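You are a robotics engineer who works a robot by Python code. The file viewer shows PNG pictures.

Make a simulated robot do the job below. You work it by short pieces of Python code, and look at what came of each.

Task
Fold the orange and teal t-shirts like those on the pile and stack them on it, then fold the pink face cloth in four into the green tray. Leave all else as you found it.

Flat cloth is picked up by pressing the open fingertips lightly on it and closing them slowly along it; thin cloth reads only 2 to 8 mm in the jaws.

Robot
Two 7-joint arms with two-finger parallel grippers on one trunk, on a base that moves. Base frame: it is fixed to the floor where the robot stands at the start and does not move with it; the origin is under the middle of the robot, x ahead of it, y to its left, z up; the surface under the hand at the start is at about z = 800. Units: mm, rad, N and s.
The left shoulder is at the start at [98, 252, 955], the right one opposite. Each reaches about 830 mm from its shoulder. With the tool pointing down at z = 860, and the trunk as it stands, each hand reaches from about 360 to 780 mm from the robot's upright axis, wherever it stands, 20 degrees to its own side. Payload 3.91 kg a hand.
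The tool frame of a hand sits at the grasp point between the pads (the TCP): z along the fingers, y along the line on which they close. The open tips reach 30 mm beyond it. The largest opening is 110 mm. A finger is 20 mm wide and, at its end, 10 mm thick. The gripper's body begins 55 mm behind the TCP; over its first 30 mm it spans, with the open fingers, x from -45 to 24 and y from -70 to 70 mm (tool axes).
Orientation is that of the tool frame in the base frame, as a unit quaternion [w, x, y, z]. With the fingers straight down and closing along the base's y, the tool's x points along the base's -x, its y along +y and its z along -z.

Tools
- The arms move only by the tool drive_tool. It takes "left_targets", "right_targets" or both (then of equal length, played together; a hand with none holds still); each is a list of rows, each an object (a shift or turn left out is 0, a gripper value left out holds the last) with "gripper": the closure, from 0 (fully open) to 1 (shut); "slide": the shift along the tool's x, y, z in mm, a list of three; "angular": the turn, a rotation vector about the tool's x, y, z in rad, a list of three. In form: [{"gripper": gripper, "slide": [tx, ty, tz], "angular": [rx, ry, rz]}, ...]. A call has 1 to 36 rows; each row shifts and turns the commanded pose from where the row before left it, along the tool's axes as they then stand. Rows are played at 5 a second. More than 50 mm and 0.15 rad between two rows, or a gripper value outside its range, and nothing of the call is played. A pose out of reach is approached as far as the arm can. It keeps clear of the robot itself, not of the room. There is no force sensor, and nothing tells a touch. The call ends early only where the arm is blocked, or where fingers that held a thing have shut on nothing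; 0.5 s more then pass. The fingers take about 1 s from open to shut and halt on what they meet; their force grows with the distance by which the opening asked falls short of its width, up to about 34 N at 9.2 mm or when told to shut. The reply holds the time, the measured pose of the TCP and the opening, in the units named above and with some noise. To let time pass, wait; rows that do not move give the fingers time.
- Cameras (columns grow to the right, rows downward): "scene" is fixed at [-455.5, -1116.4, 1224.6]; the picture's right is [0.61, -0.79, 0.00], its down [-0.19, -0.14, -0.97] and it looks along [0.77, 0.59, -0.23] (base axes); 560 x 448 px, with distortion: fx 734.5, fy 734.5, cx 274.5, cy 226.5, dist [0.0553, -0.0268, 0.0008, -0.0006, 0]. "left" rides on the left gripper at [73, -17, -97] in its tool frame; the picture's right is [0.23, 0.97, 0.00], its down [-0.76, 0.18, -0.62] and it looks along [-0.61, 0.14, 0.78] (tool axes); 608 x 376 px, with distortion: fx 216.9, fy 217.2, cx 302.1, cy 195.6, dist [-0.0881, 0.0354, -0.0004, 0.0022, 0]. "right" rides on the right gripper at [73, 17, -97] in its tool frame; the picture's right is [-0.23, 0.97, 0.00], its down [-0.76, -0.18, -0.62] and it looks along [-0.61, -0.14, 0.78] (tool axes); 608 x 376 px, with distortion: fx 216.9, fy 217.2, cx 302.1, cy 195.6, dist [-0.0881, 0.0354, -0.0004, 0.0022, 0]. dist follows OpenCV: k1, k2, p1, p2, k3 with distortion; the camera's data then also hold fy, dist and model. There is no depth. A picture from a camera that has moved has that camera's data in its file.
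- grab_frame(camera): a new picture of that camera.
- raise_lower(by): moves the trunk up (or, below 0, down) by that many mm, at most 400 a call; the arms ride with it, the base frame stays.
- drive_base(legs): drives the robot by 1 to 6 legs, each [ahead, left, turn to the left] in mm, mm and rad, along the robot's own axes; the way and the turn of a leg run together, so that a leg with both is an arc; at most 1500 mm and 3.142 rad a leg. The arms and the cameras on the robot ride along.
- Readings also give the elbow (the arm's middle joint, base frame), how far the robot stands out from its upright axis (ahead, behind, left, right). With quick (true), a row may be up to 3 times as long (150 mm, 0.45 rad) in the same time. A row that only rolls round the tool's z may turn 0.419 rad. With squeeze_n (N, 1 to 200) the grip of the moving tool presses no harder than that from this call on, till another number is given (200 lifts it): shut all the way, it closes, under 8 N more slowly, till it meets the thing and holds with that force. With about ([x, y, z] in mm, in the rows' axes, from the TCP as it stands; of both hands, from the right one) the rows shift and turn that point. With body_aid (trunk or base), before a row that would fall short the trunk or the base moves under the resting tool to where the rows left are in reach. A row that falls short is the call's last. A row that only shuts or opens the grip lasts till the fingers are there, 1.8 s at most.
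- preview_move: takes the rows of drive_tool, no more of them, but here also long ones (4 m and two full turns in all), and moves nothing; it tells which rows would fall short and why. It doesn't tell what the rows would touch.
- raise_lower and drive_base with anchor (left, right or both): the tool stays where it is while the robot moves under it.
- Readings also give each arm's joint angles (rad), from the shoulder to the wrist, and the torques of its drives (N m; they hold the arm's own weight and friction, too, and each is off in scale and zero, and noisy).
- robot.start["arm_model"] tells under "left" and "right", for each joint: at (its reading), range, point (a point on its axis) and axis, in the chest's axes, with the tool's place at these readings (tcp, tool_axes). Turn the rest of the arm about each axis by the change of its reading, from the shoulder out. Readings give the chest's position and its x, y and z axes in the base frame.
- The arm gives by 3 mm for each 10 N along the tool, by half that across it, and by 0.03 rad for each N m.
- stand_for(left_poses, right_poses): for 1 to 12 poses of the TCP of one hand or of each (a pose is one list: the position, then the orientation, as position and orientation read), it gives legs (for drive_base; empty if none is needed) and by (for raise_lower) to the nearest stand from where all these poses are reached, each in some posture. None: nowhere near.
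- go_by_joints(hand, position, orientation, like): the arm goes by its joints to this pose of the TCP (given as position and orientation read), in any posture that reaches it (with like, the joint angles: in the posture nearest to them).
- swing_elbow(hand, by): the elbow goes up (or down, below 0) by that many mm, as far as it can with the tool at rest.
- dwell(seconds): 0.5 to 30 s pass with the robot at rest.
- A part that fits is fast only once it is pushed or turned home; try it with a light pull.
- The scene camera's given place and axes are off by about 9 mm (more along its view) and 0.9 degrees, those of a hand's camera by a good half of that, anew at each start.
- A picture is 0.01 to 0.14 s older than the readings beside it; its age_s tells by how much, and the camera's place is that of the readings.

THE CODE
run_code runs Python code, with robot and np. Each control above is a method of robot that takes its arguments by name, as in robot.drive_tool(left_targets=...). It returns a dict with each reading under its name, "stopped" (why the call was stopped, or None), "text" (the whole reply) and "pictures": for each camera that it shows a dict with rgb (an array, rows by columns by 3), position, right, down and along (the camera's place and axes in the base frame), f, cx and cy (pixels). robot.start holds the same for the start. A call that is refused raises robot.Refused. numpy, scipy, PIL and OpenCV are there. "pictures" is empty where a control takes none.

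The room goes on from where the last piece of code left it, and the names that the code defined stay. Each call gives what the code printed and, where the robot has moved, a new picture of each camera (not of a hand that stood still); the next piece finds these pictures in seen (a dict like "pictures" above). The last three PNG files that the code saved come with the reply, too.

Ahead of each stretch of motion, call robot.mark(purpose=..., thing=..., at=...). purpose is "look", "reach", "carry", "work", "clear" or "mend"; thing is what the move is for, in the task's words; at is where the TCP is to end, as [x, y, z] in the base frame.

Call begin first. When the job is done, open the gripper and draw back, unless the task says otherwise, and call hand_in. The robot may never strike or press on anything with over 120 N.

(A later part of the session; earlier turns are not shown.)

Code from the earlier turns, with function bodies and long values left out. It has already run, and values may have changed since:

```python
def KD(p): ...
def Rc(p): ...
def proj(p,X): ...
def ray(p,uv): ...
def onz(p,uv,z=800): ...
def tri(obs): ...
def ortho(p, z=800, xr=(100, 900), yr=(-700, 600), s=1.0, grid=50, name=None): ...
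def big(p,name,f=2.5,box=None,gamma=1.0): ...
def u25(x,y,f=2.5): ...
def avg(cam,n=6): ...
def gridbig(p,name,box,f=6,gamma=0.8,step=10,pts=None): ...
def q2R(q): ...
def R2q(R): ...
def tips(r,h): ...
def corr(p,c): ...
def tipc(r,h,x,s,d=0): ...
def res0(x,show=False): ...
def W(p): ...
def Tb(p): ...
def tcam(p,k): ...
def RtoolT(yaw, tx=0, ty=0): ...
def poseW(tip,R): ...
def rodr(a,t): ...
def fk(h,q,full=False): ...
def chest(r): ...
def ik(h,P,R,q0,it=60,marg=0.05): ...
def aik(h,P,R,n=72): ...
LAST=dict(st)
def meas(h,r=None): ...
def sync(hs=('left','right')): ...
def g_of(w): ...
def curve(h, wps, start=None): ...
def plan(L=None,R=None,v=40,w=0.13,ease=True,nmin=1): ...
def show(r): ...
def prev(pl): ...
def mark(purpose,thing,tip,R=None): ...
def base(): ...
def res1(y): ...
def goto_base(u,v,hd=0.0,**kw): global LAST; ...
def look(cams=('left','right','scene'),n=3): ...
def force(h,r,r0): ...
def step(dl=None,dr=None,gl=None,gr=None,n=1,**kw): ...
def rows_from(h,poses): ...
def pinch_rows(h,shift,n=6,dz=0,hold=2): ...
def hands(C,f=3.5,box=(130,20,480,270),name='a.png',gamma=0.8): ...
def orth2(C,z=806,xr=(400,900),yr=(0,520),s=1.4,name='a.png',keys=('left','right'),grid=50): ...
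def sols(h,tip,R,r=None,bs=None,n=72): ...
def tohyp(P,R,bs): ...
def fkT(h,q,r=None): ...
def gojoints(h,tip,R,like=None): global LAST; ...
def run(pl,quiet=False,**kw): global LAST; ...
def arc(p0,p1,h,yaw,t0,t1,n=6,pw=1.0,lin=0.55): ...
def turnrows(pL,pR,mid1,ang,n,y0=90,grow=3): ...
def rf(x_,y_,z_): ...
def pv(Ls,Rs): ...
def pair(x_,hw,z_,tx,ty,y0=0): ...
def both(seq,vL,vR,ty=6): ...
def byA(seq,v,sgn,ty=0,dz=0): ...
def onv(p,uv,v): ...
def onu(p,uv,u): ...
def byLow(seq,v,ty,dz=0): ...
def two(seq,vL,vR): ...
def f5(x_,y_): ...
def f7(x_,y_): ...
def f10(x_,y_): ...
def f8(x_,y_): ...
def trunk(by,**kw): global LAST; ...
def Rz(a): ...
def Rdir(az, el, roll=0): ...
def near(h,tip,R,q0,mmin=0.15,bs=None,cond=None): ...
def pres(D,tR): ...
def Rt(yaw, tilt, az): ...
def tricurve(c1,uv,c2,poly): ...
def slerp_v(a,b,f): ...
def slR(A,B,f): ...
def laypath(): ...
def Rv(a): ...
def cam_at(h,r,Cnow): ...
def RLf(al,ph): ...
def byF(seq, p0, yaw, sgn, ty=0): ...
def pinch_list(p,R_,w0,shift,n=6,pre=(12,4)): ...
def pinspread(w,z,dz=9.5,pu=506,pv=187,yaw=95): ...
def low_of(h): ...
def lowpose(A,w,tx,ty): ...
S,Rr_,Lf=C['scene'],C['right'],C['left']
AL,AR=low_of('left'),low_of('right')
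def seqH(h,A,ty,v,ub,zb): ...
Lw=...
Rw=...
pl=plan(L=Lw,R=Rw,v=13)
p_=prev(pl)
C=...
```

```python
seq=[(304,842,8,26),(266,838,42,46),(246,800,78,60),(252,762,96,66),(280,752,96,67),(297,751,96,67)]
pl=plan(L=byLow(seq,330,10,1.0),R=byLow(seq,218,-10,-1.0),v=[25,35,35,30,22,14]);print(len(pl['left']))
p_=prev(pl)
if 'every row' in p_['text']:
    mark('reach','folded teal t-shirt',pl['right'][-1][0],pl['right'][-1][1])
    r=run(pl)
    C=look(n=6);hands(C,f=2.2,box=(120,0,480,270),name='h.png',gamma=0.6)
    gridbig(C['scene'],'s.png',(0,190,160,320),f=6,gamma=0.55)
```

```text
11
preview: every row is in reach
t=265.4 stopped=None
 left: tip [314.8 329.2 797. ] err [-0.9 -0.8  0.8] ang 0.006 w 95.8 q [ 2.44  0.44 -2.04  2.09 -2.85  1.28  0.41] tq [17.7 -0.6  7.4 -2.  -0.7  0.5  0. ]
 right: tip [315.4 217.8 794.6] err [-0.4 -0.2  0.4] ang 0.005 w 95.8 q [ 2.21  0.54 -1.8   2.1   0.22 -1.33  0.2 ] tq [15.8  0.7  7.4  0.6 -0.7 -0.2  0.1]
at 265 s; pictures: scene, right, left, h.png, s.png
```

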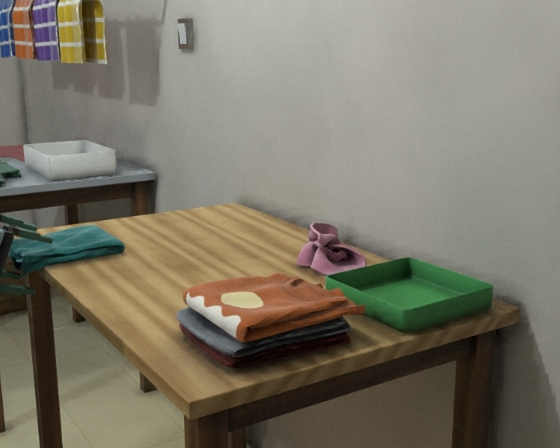

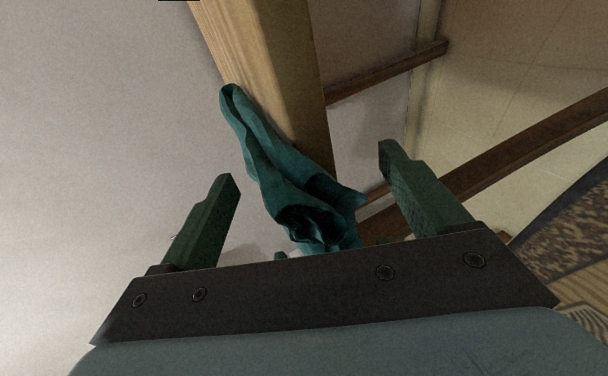

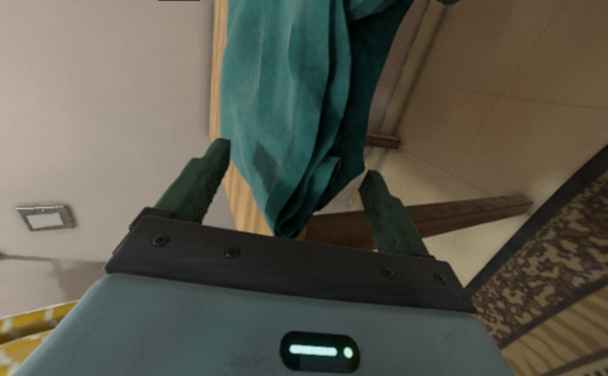

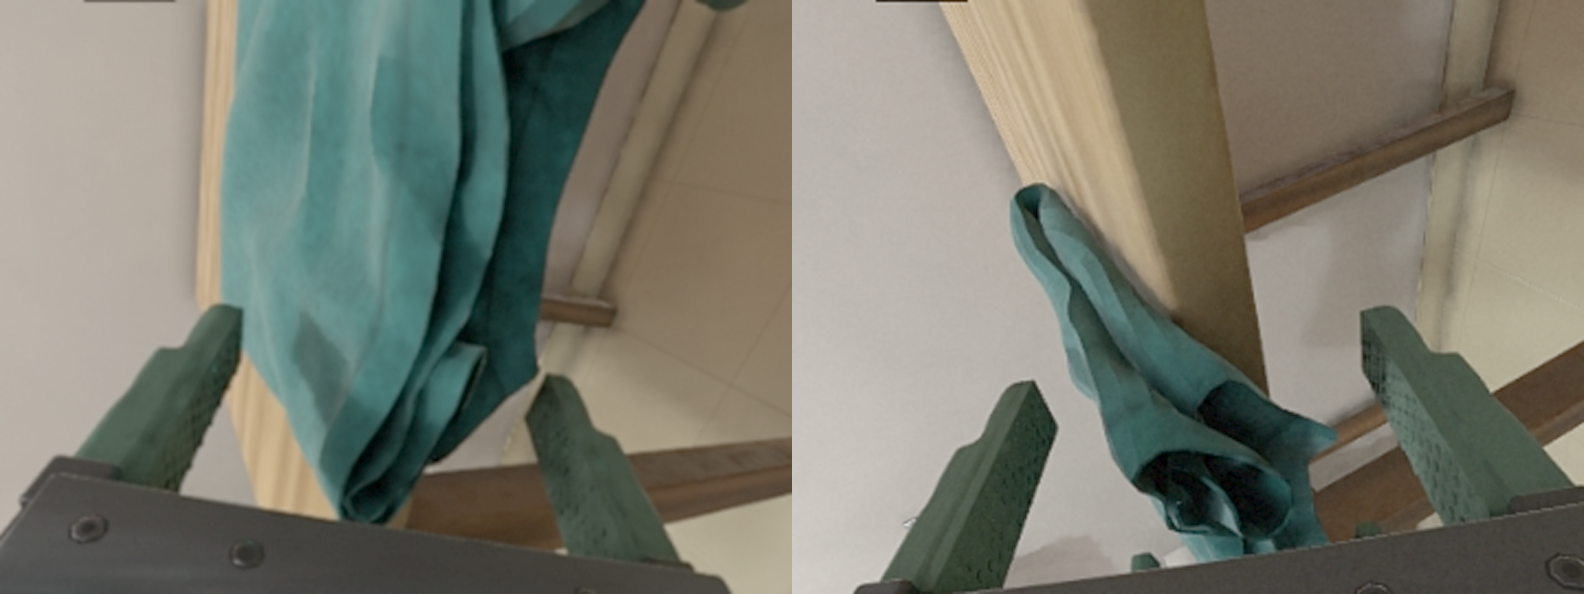

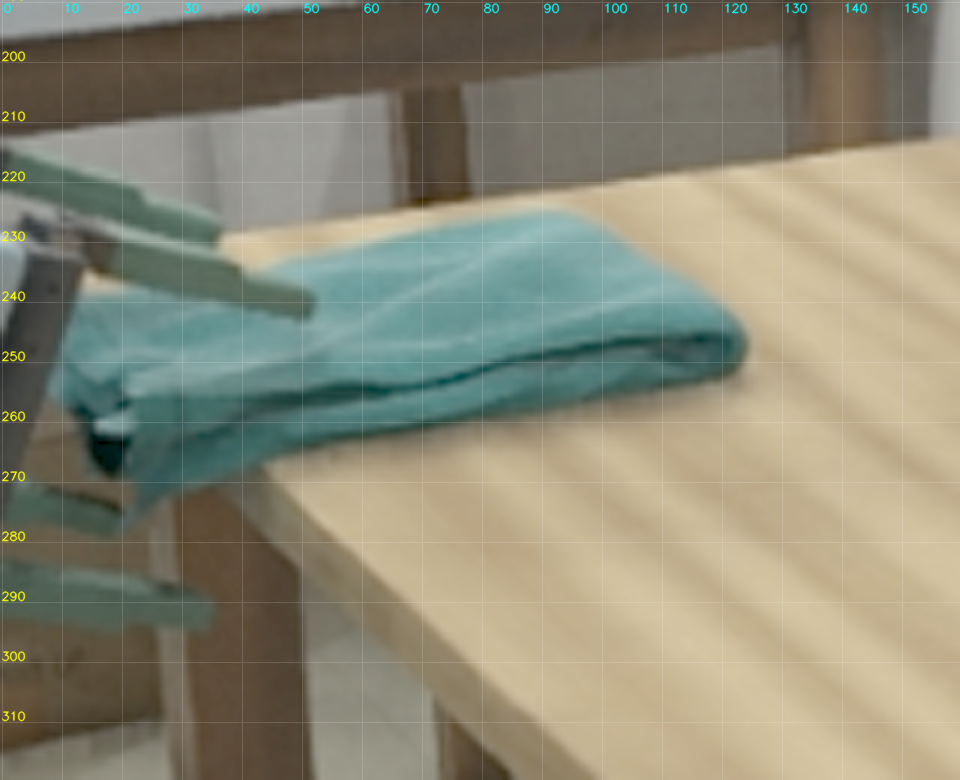

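```python
Rr_=C['right']
e1=onz(Rr_,(300,5),776);e2=onz(Rr_,(328,140),776);print('lower edge',e1.round(0),e2.round(0),'top',onz(Rr_,(240,5),800).round(0),onz(Rr_,(292,130),800).round(0))
seq=[(300,766,76,67),(301,783,52,67),(301,795,32,67),(301.5,799,18,67),(301.5,800,8,67)]
pl={'left':byLow(seq,330,10,1.5),'right':byLow(seq,218,-10,-0.5)}
for h in pl: pl[h]+= [(pl[h][-1][0],pl[h][-1][1],1.0)]
p_=prev(pl)
if 'every row' in p_['text']:
    r0=LAST;r=run(pl)
    print(force('left',r,r0).round(0),force('right',r,r0).round(0))
    C=look(n=6);hands(C,f=2.2,box=(120,0,480,270),name='h.png',gamma=0.6)
    gridbig(C['scene'],'s.png',(0,190,160,320),f=6,gamma=0.55)
```

```text
lower edge [310. 136. 776.] [306. 199. 776.] top [307. 129. 800.] [286. 171. 800.]
preview: every row is in reach
t=271.9 stopped=None
 left: tip [302.3 329.3 808.2] err [-0.8 -0.7  3.1] ang 0.007 w 7.6 q [ 2.45  0.45 -2.02  2.14 -2.84  1.32  0.41] tq [14.9 -0.8  5.2 -1.1  0.1 -0.1  0.1]
 right: tip [302.6 218.  805.8] err [-0.5 -0.   2.6] ang 0.008 w 7.2 q [ 2.22  0.55 -1.79  2.15  0.23 -1.38  0.19] tq [13.1  0.5  5.5  1.1  0.1 -0.   0.1]
[ 1. -0.  5.] [1. 0. 5.]
at 272 s; pictures: scene, right, left, h.png, s.png
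```

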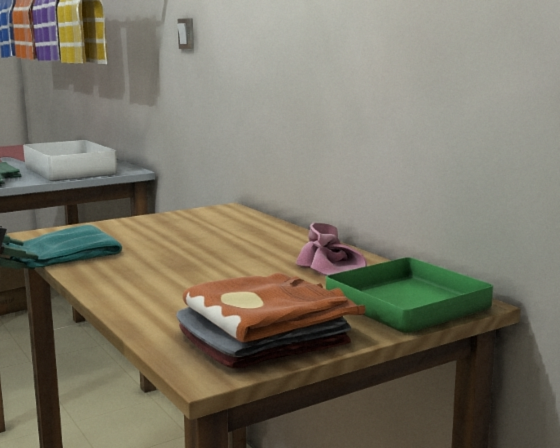

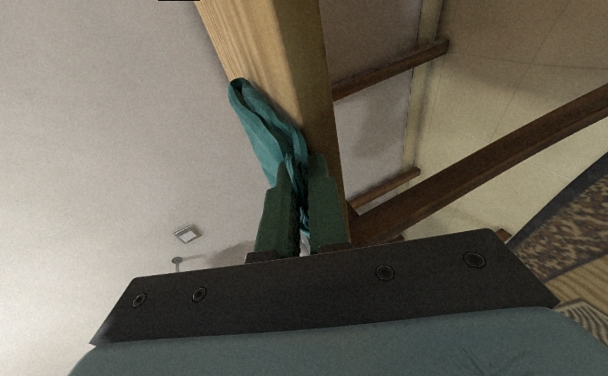

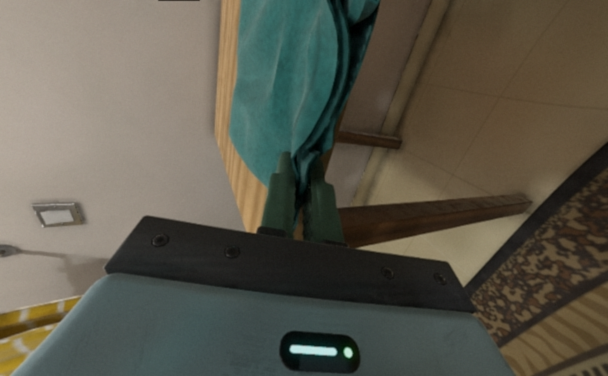

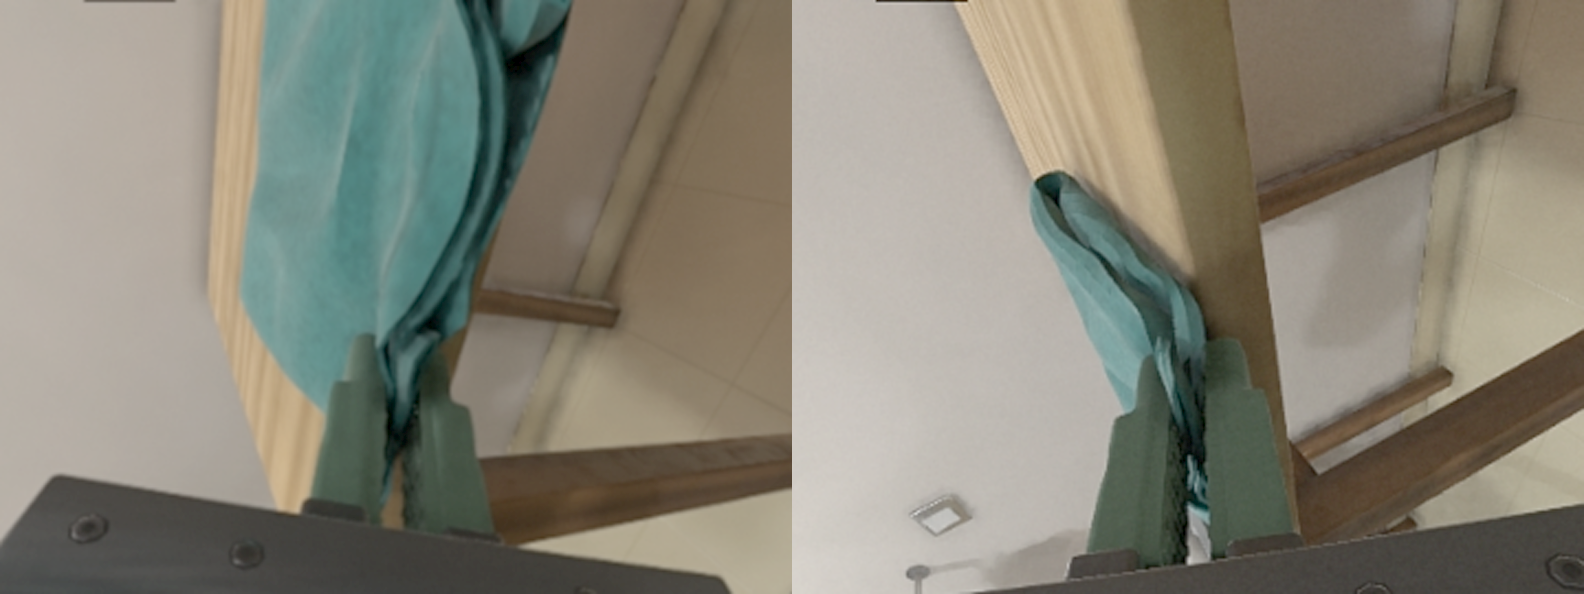

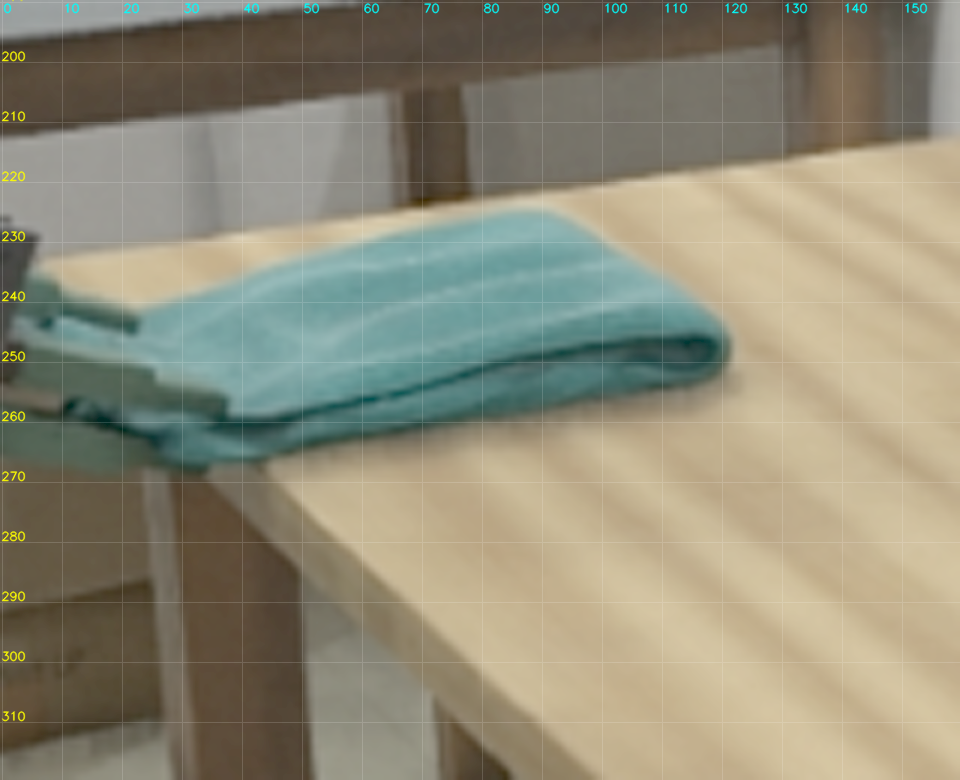

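```python
qL=np.array([2.5,0.5,-1.4,2.0,-1.5,1.7,-0.2]);qR=np.array([2.5,0.5,-1.4,2.0,1.6,-1.7,-0.2])
bs=(-14,-335,0)
for u,z,tx in((388,1085,25),(388,1085,15),(388,1025,12),(440,1028,0),(490,1005,-12),(535,955,-26),(562,892,-36)):
    a=near('left',(u,-335+56,z),RtoolT(90,tx,8),qL,mmin=0.0,bs=bs);b=near('right',(u,-335-56,z),RtoolT(90,tx,-8),qR,mmin=0.0,bs=bs)
    Q,m,E=sols('left',(u,-335+56,z),RtoolT(90,tx,8),bs=bs)
    print(u,z,tx,m.max().round(2),None if a[0] is None else a[0].round(2))
```

```text
388 1085 25 0.12 [ 2.85  0.43 -1.13  1.9  -1.23  1.85  0.01]
388 1085 15 0.11 [ 2.86  0.41 -1.18  1.77 -1.09  1.86 -0.04]
388 1025 12 0.21 [ 2.73  0.45 -1.19  1.92 -1.13  1.79  0.03]
440 1028 0 0.19 [ 2.65  0.38 -1.21  1.6  -1.1   1.9  -0.16]
490 1005 -12 0.18 [ 2.58  0.28 -1.29  1.28 -1.06  1.98 -0.35]
535 955 -26 0.15 [ 2.61  0.14 -1.67  0.87 -0.8   1.99 -0.66]
562 892 -36 -0.1 None
at 272 s; pictures: none, as the robot has not moved
```

```python
for bu in(0,15,30):
    bs=(bu,-335,0);o=[]
    for u,z,tx in((388,1085,22),(388,1025,12),(440,1028,0),(490,1005,-12),(535,955,-24),(562,892,-33),(562,892,-36)):
        Q,m,E=sols('left',(u,-335+56,z),RtoolT(90,tx,8),bs=bs);o.append(m.max().round(2) if len(m) else None)
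    print(bu,o)
seq=[(303,822,67,None),(312,880,60,None),(320,950,50,None),(300,1020,40,None),(200,1080,30,None),(82,1090,22,None)]
k=both(seq,332,220,ty=9);pl=plan(**k,v=[14,28,35,35,35,30]);print(len(pl['left']))
p_=prev(pl)
```

```text
0 [np.float64(0.11), np.float64(0.21), np.float64(0.19), np.float64(0.19), np.float64(0.18), np.float64(0.12), np.float64(0.04)]
15 [np.float64(0.11), np.float64(0.21), np.float64(0.18), np.float64(0.2), np.float64(0.2), np.float64(0.18), np.float64(0.12)]
30 [np.float64(0.11), np.float64(0.2), np.float64(0.19), np.float64(0.19), np.float64(0.21), np.float64(0.22), np.float64(0.18)]
16
preview: left hand would fall short: row 13, 14, 15, 16 (row 13: the arm would meet the robot's body; short by 29.0 mm and 0.035 rad; the last pose is in reach with the trunk moved by 100.0 mm; with body_aid the robot looks for a place from which the rows are in reach)
right hand would fall short: row 13, 14, 15, 16 (row 13: the arm would meet the robot's body; short by 17.0 mm and 0.017 rad; the last pose is in reach with the trunk moved by 100.0 mm; with body_aid the robot looks for a place from which the rows are in reach)
at 272 s; pictures: scene
```

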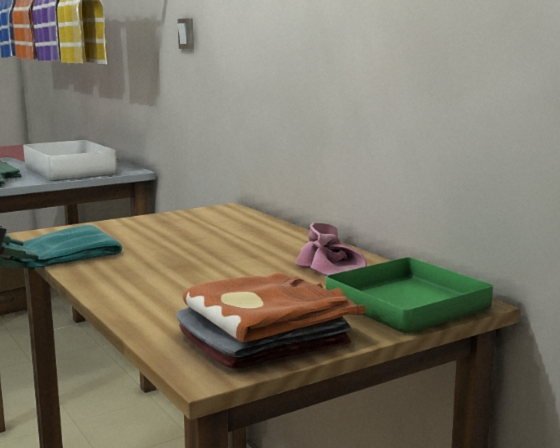

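```python
seq=[(303,822,67,None),(314,880,60,None),(322,945,50,None),(290,988,40,None),(200,992,28,None),(95,988,16,None)]
k=both(seq,332,220,ty=9);pl=plan(**k,v=[14,28,32,32,35,30]);print(len(pl['left']))
p_=prev(pl)
if 'every row' in p_['text']:
    mark('carry','folded teal t-shirt',(562,-391,892),RtoolT(90,-33,-9))
    r=run(pl)
    if not r['stopped']:
        trunk(100)
        qL=np.array(LAST['left_joint angles'])
        for bu in(15,30,45,60):
            bs=(bu,-335,0);o=[]
            for u,z,tx in((388,1085,16),(388,1025,10),(440,1028,0),(490,1005,-12),(535,955,-24),(562,892,-33),(562,892,-38),(600,915,-30)):
                Q,m,E=sols('left',(u,-335+56,z),RtoolT(90,tx,8),bs=bs);o.append(float(m.max().round(2)) if len(m) else None)
            print(bu,o)
        C=look(n=4);hands(C,f=1.4,box=(0,0,608,280),name='h.png',gamma=0.6)
```

```text
15
preview: every row is in reach
t=275.6 stopped=None
 left: tip [ 94.4 331.7 990.5] err [-0.6 -0.3  1. ] ang 0.006 w 7.2 q [ 2.74  0.5  -1.28  2.06 -1.21  1.66  0.07] tq [14.3 -0.7  5.8 -5.5 -0.3 -0.  -0. ]
 right: tip [ 94.6 219.5 987. ] err [-0.4 -0.5  0.5] ang 0.008 w 6.8 q [ 2.7   0.5  -1.25  2.08  1.91 -1.69  0.09] tq [12.7  1.   5.8 -3.7 -0.  -0.   0.2]
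t=277.4 stopped=None
 left: tip [  94.4  331.6 1089.2] err [0. 0. 0.] ang 0.000 w 7.2 q [ 2.41  0.4  -1.04  2.01 -1.35  1.89  0.08] tq [16.2  0.3  6.5 -4.5 -0.2  0.   0. ]
 right: tip [  95.   220.2 1086. ] err [0. 0. 0.] ang 0.000 w 6.8 q [ 2.34  0.38 -0.97  2.02  1.75 -1.96  0.1 ] tq [14.7  0.5  5.7 -2.8 -0.  -0.   0.2]
[-248.  275. 1067.] [ 0.51 -0.19  0.84] [-318.0, 197.0]
15 [0.32, 0.36, 0.39, 0.39, 0.38, 0.28, 0.15, 0.07]
30 [0.32, 0.32, 0.4, 0.38, 0.39, 0.32, 0.23, 0.2]
45 [0.31, 0.28, 0.41, 0.4, 0.42, 0.38, 0.29, 0.28]
60 [0.31, 0.25, 0.41, 0.42, 0.41, 0.41, 0.33, 0.32]
at 278 s; pictures: scene, right, left, h.png
```

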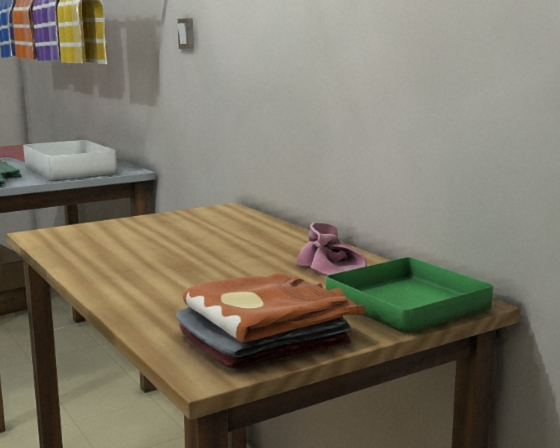

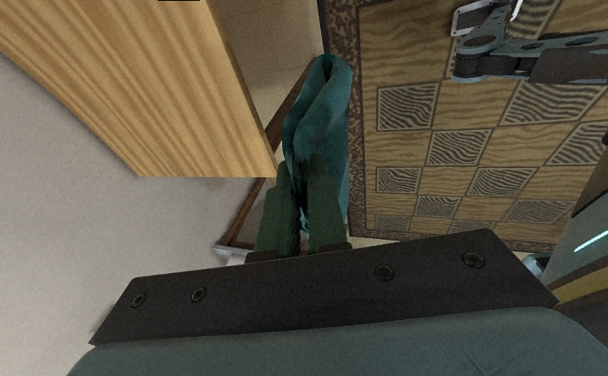

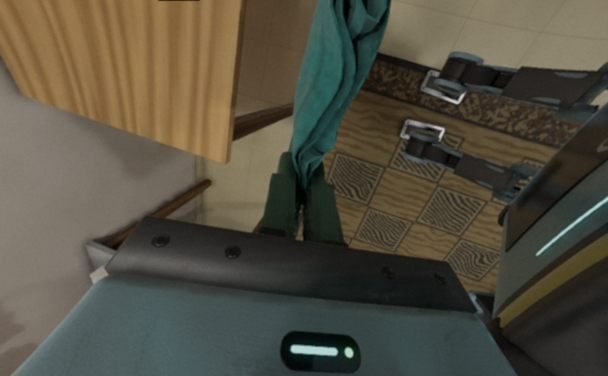

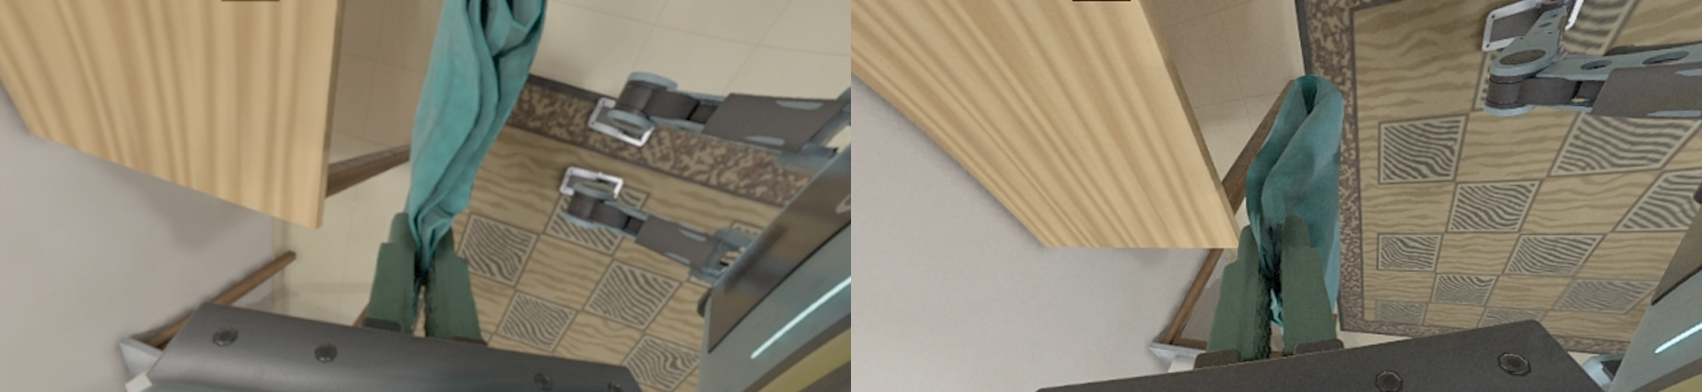

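```python
b=base();du=b[0]-25
seq=[(392+du,1060,12,None),(386+du,1026,8,None),(440+du,1028,-2,None),(490+du,1005,-13,None),(535+du,955,-25,None),(562+du,892,-35,None)]
pl=plan(**both(seq,b[1]+56,b[1]-56,ty=9),v=28);p_=prev(pl)
if 'every row' in p_['text']:
    r=goto_base(25,-334)
    C=look(n=8)
    gridbig(C['scene'],'s.png',(150,150,400,390),f=4,gamma=0.7)
    hands(C,f=1.4,box=(0,0,608,280),name='h.png',gamma=0.6)
    orth2(C,z=860,xr=(330,700),yr=(-480,-180),s=2,name='a.png')
```

```text
preview: every row is in reach
t=283.5 stopped=None
 left: tip [ 426.1 -291.  1089.9] err [0. 0. 0.] ang 0.000 w 7.2 q [ 2.41  0.4  -1.04  2.   -1.35  1.89  0.08] tq [15.9 -0.2  6.3 -4.3 -0.3 -0.1  0. ]
 right: tip [ 425.6 -402.3 1086.4] err [0. 0. 0.] ang 0.000 w 6.8 q [ 2.34  0.39 -0.97  2.02  1.75 -1.96  0.1 ] tq [14.1  0.6  5.8 -2.3 -0.1  0.   0.2]
base [  21.054 -342.125   -0.003]
at 284 s; pictures: scene, right, left, s.png, h.png, a.png
```

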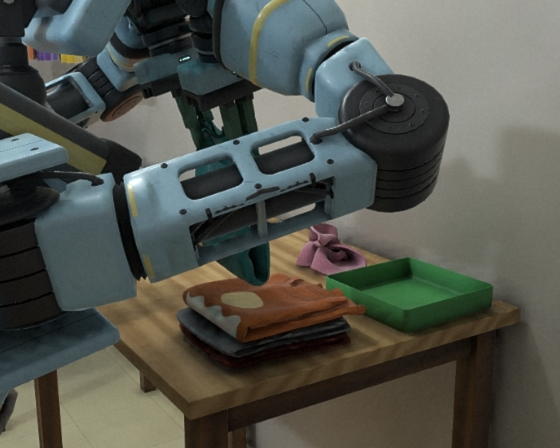

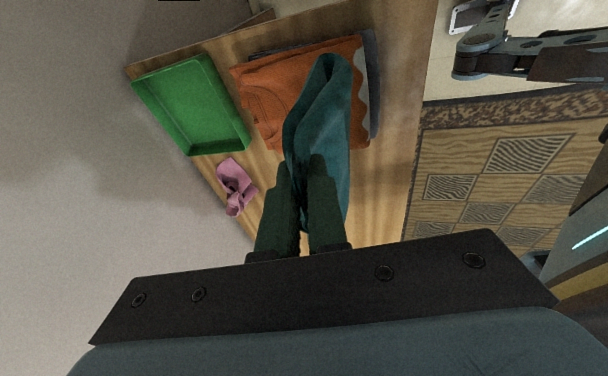

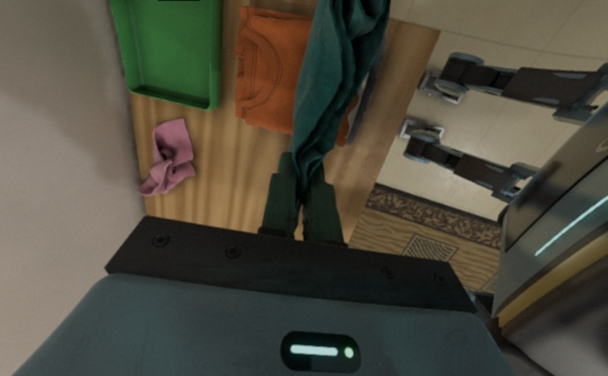

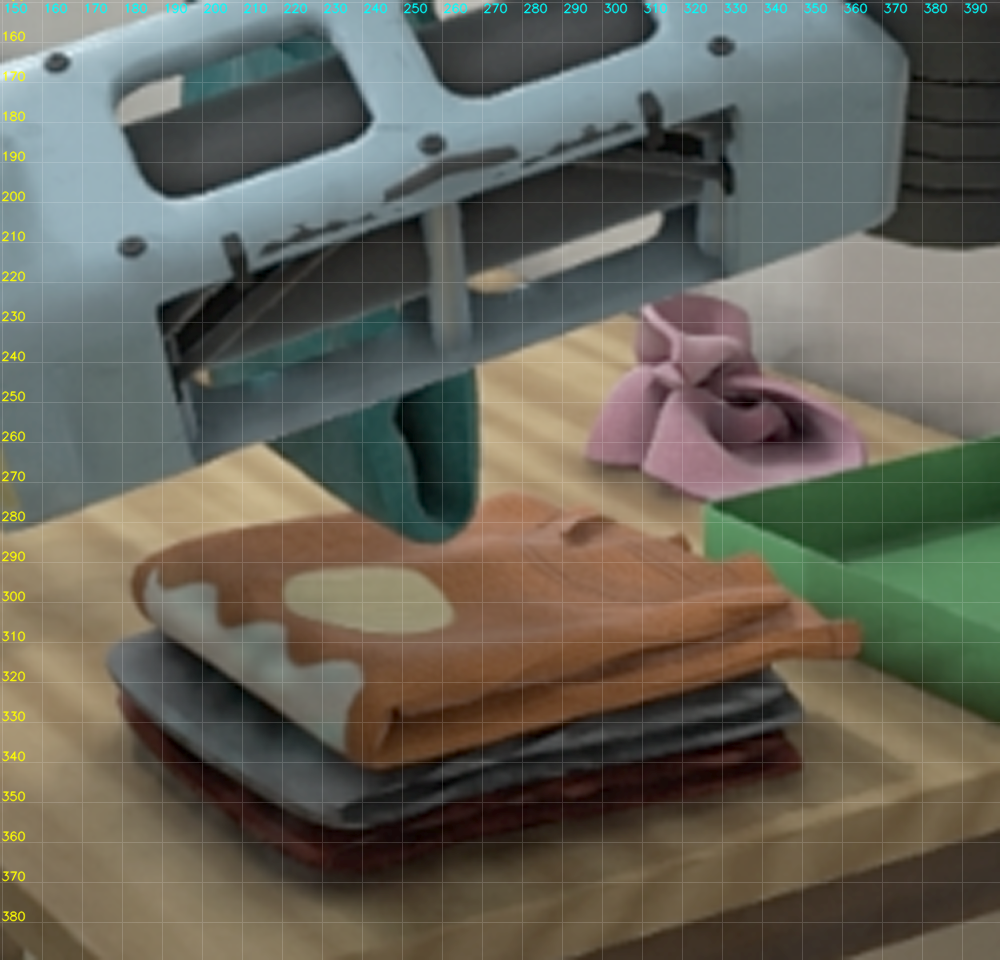

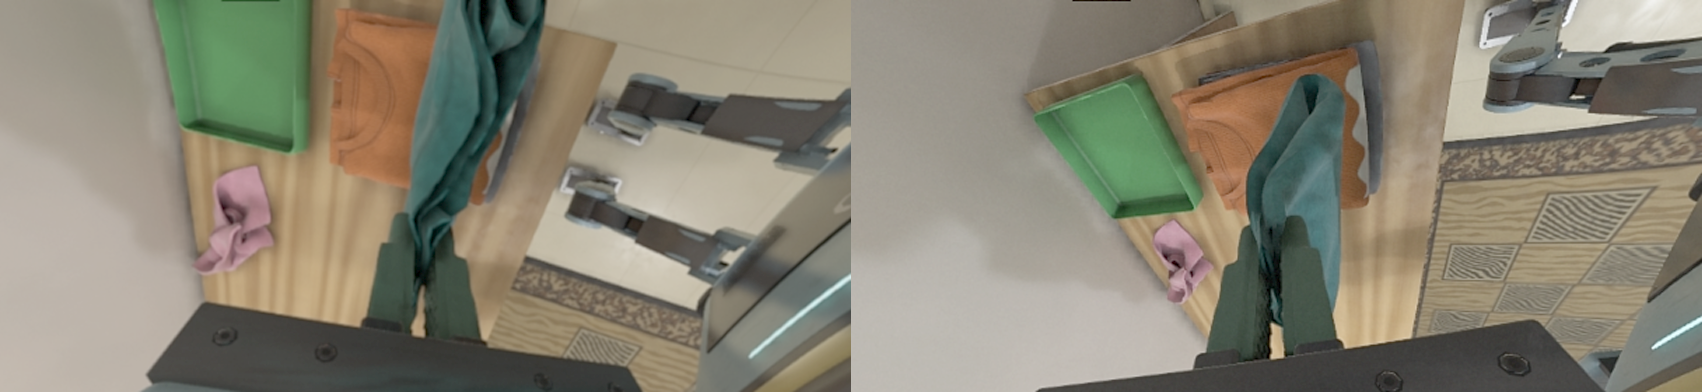

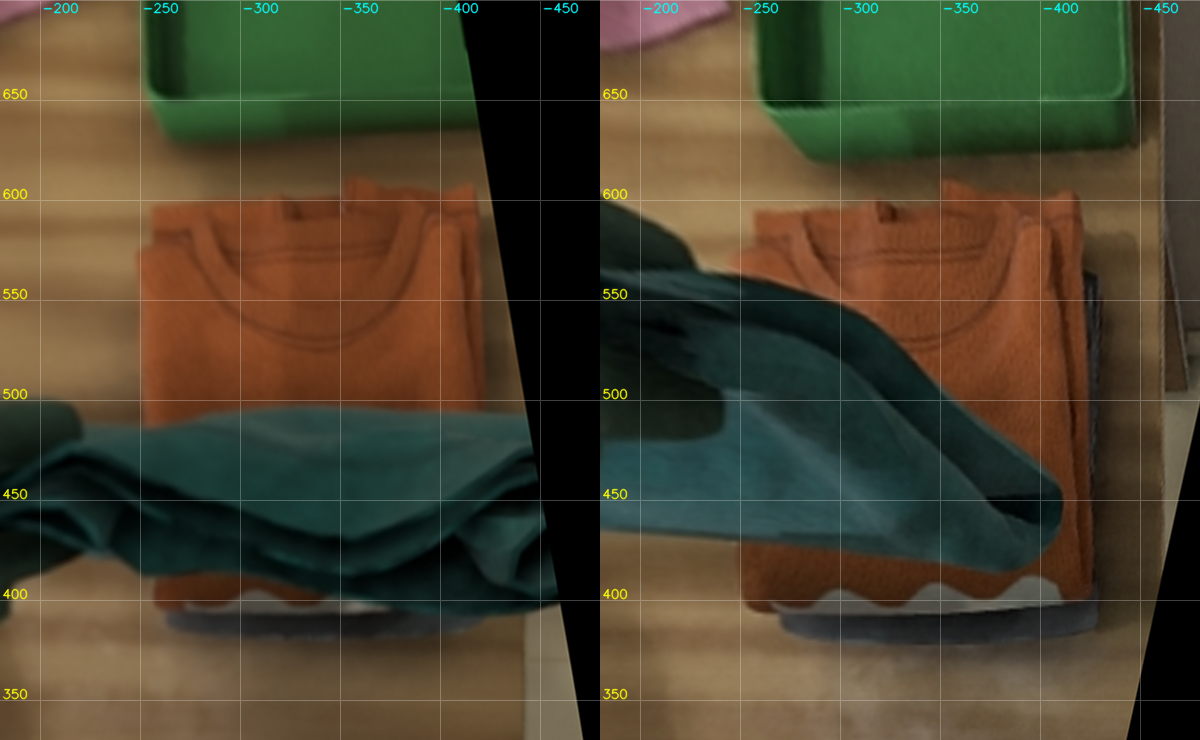

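```python
print(tri([(C['right'],(328,53)),(C['scene'],(257,285))]))
print(tri([(C['right'],(326,56)),(C['scene'],(258,280))]))
for uv in((215,260),(235,273)): print(onu(C['scene'],uv,420).round(0))
print(tri([(C['right'],(362,36)),(C['scene'],(237,330))]),tri([(C['right'],(367,147)),(C['scene'],(183,296))]))
```

```text
(array([ 429.169, -424.194,  920.89 ]), [2.6, 2.6])
(array([ 430.809, -423.38 ,  927.111]), [2.3, 2.3])
[ 420. -320.  929.]
[ 420. -377.  926.]
(array([ 397.663, -422.728,  865.237]), [1.0, 1.0]) (array([ 399.142, -252.891,  860.107]), [1.1, 1.1])
at 284 s; pictures: none, as the robot has not moved
```

```python
seq=[(402,1062,12,None),(396,1033,7,None),(445,1031,-3,None),(497,1007,-14,None),(538,965,-25,None),(559,921,-32,None),(564,888,-35,None)]
pl=plan(**both(seq,-342+56,-342-56,ty=9),v=[24,18,22,26,26,24,16]);print(len(pl['left']));p_=prev(pl)
if 'every row' in p_['text']:
    r=run(pl)
    C=look(n=8)
    gridbig(C['scene'],'s.png',(150,200,400,390),f=5,gamma=0.7)
    hands(C,f=1.4,box=(0,0,608,280),name='h.png',gamma=0.6)
```

```text
15
preview: every row is in reach
t=286.9 stopped=None
 left: tip [ 563.5 -285.2  890. ] err [-0.5  0.8  0.5] ang 0.006 w 7.2 q [ 2.15  0.14 -1.54  0.84 -1.04  1.93 -0.71] tq [23.5  0.   5.3 -1.2  0.3  0.3  0. ]
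 right: tip [ 563.2 -396.5  887.6] err [-0.8  1.5  1.1] ang 0.005 w 6.8 q [ 2.14  0.11 -1.52  0.81  2.08 -1.94 -0.72] tq [21.   1.5  5.   0.5  0.6 -0.3  0.2]
at 287 s; pictures: scene, right, left, s.png, h.png
```

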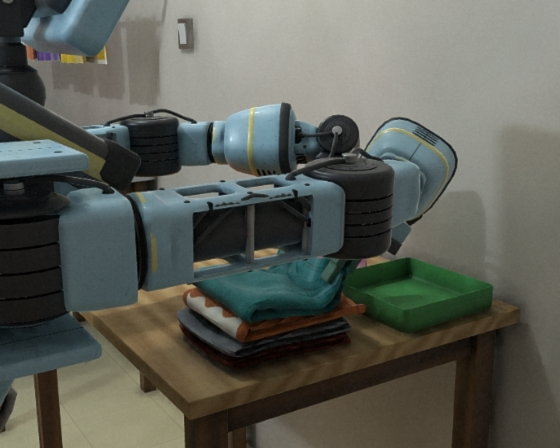

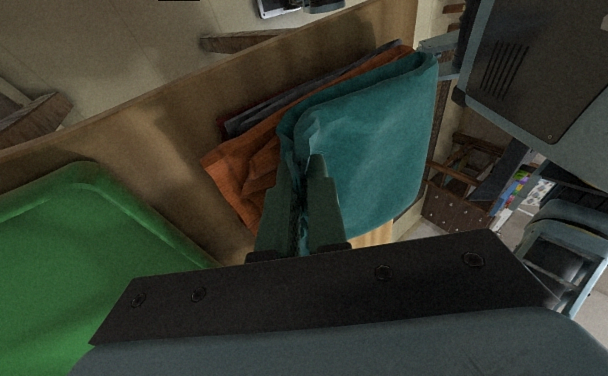

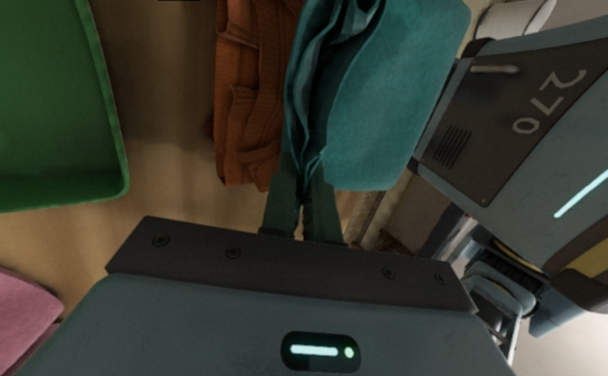

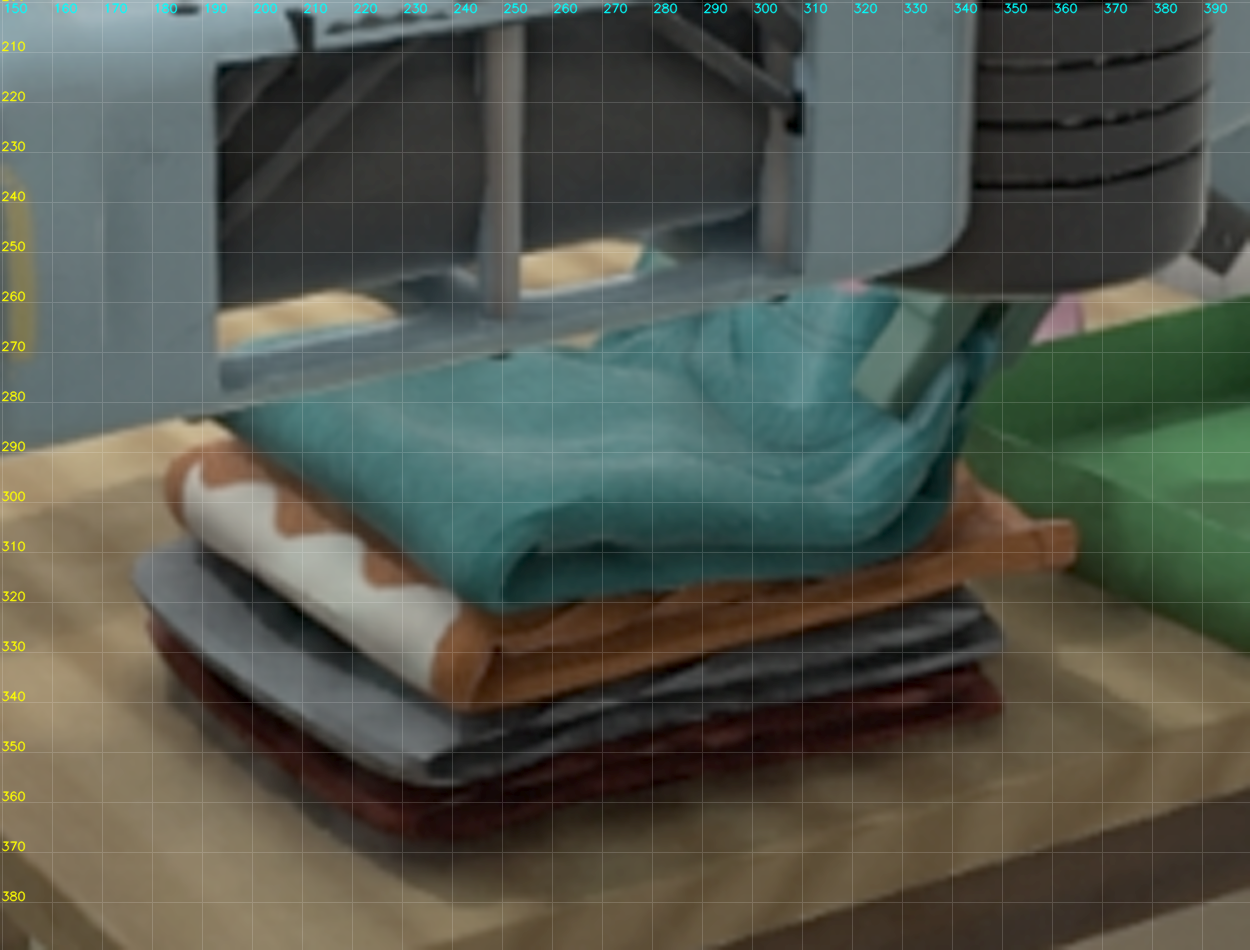

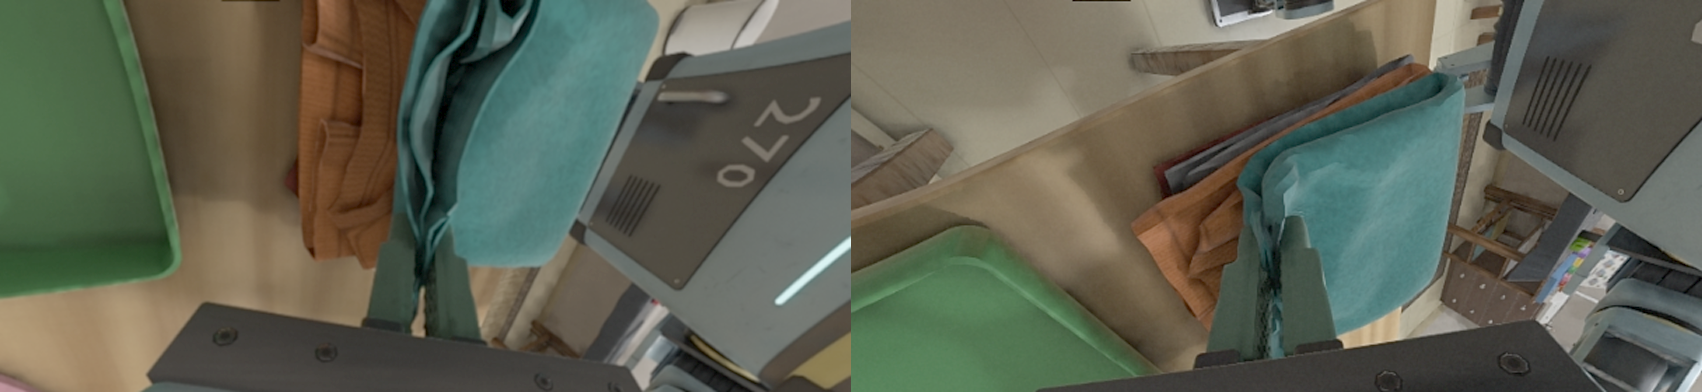

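```python
sq=[(1,891,18,-30),(5,889,32,-21),(14,887,42,-11),(30,886.5,46,-4),(48,888,48,0),(56,915,50,2)]
Lw=byF([(s,z+1.5,w,t) for s,z,w,t in sq],(558,-286),90,-1,ty=8);Rw=byF([(s,z-1,w,t) for s,z,w,t in sq],(558,-398),90,-1,ty=-8)
Lw+=[((630,-255,975),RtoolT(90,8,4),None)];Rw+=[((625,-405,975),RtoolT(90,8,-4),None)]
pl=plan(L=Lw,R=Rw,v=[12,12,14,16,16,25,35],ease=False);print(len(pl['left']));p_=prev(pl)
if 'every row' in p_['text']:
    mark('clear','folded teal t-shirt',Rw[-1][0],Rw[-1][1])
    r=run(pl)
    C=look(n=8)
    gridbig(C['scene'],'s.png',(150,200,400,390),f=5,gamma=0.7)
    hands(C,f=1.4,box=(0,0,608,280),name='h.png',gamma=0.6)
    orth2(C,z=882,xr=(330,700),yr=(-480,-180),s=2,name='a.png')
```

```text
9
preview: every row is in reach
t=291.8 stopped=None
 left: tip [ 630.  -255.   975.6] err [-0.   0.   0.6] ang 0.001 w 50.0 q [ 2.42  0.37 -1.59  1.35 -1.42  1.57 -0.58] tq [21.5 -0.4  7.5 -3.1 -0.   0.  -0. ]
 right: tip [ 625.1 -404.7  975.3] err [0.1 0.3 0.3] ang 0.002 w 49.7 q [ 2.4   0.3  -1.56  1.32  1.71 -1.58 -0.55] tq [18.8  1.   7.  -1.4  0.2 -0.1  0.1]
at 292 s; pictures: scene, right, left, s.png, h.png, a.png
```

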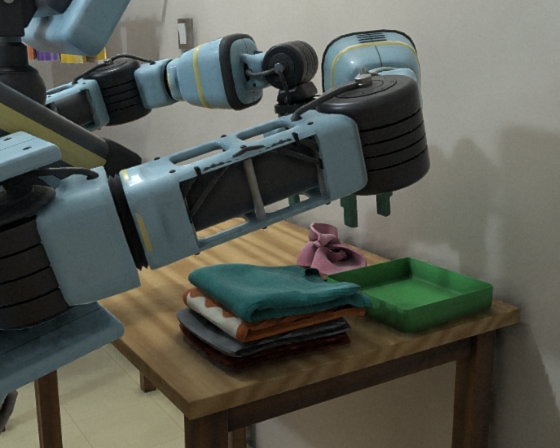

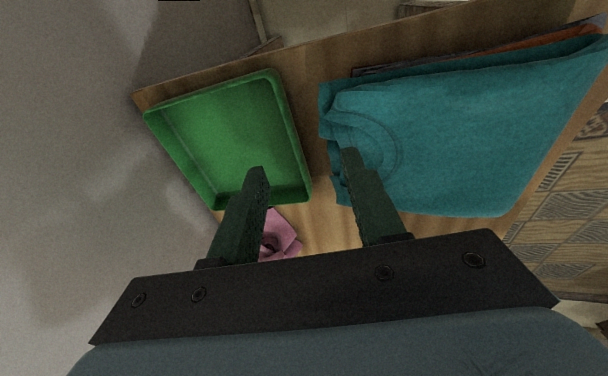

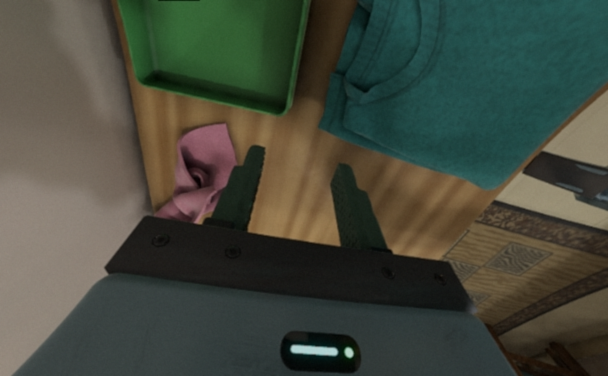

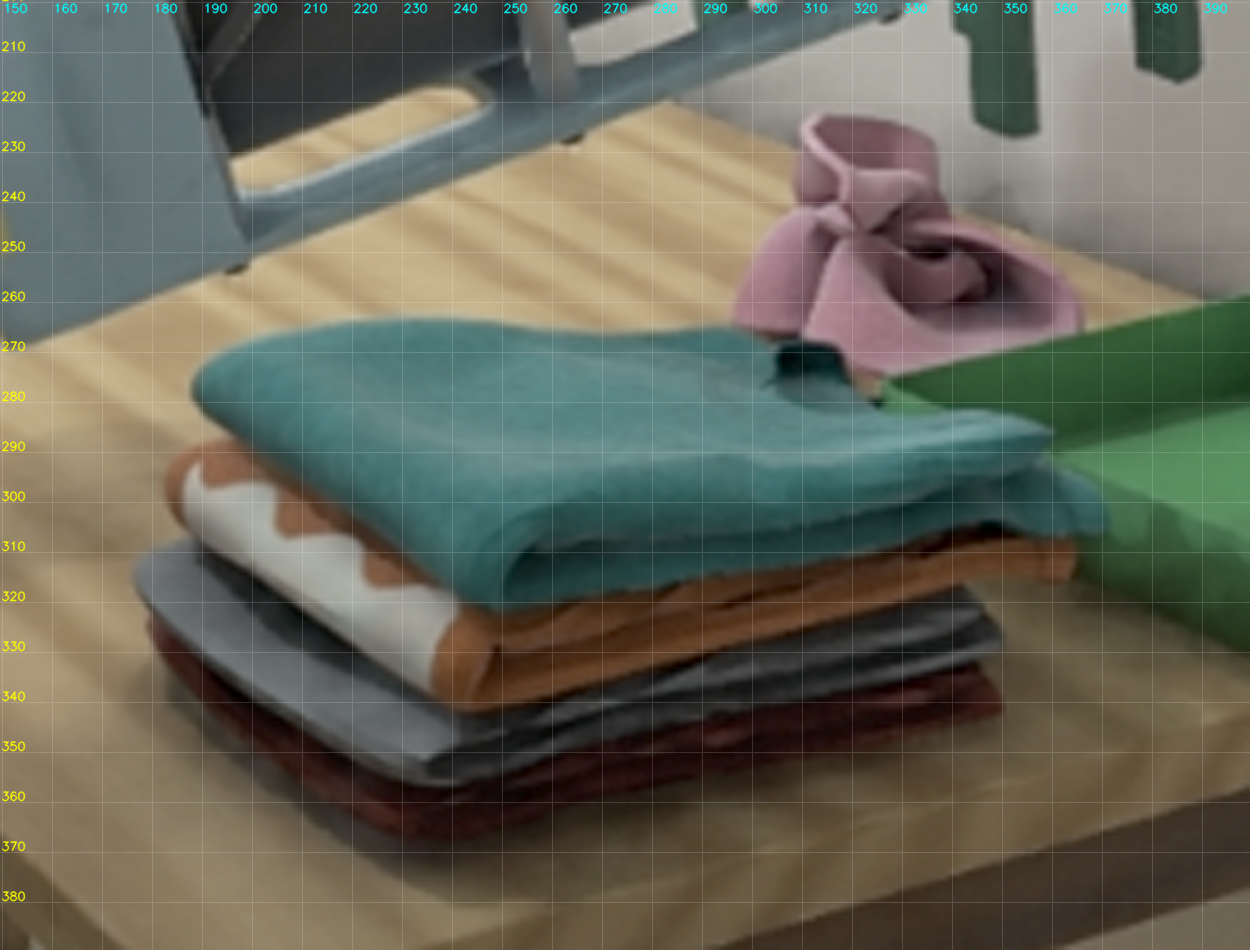

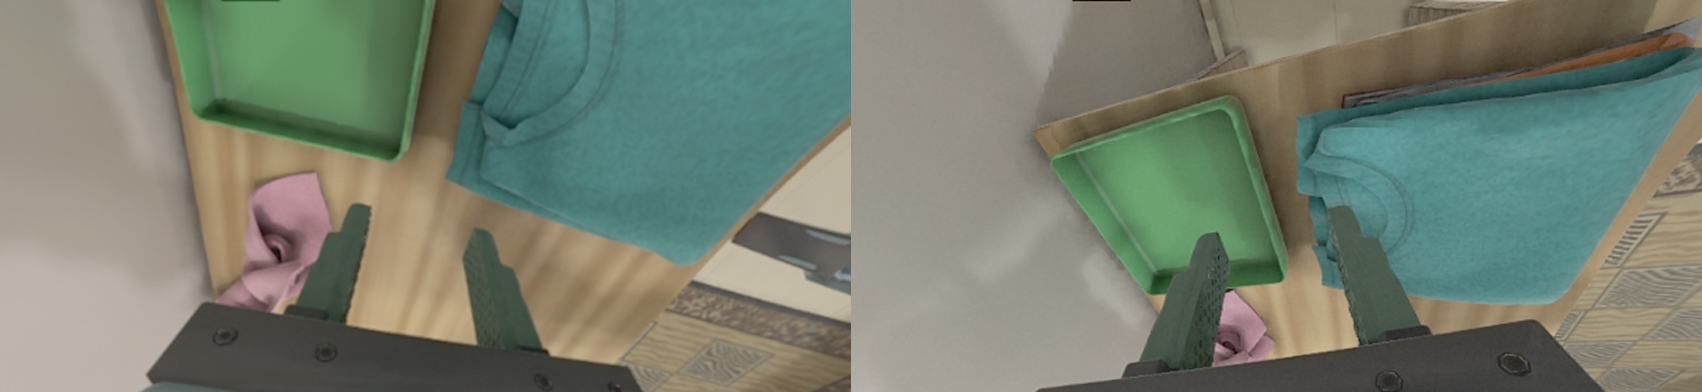

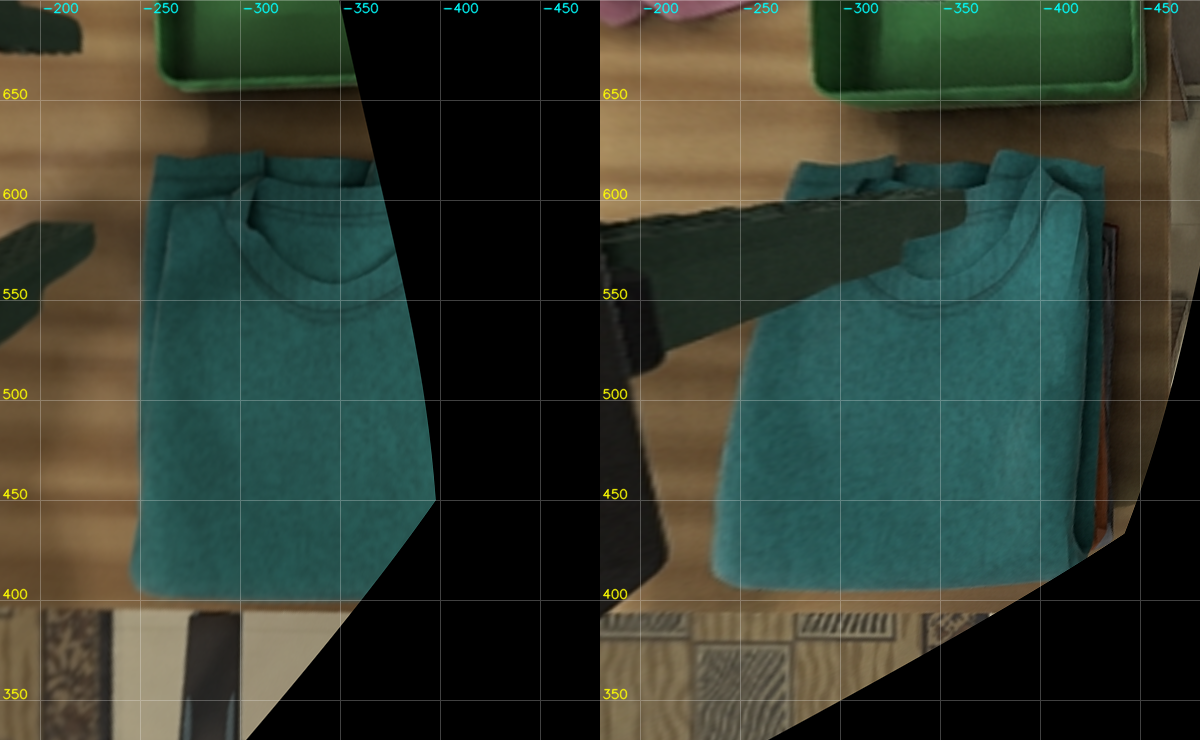

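```python
S=C['scene']
for uv in((225,263),(265,267),(295,265),(188,276)): print(uv,[onv(S,uv,v).round(0) for v in(-255,-280)])
for uv in((262,297),(300,294),(345,284)): print(uv,[onv(S,uv,v).round(0) for v in(-415,)])
print(tri([(C['left'],(490,189)),(C['right'],(503,215))]),tri([(C['left'],(321,127)),(C['right'],(337,203))]))
gridbig(C['left'],'l.png',(110,50,330,230),f=6,gamma=0.7)
gridbig(S,'s.png',(285,210,385,285),f=12,gamma=0.7)
```

```text
(225, 263) [array([ 470., -255.,  899.]), array([ 457., -280.,  908.])]
(265, 267) [array([ 541., -255.,  881.]), array([ 526., -280.,  890.])]
(295, 265) [array([ 598., -255.,  875.]), array([ 581., -280.,  884.])]
(188, 276) [array([ 408., -255.,  890.]), array([ 397., -280.,  899.])]
(262, 297) [array([ 439., -415.,  900.])]
(300, 294) [array([ 499., -415.,  892.])]
(345, 284) [array([ 576., -415.,  892.])]
(array([ 418.621, -250.017,  891.739]), [0.1, 0.1]) (array([ 619.635, -252.481,  854.525]), [1.9, 1.9])
at 292 s; pictures: l.png, s.png
```

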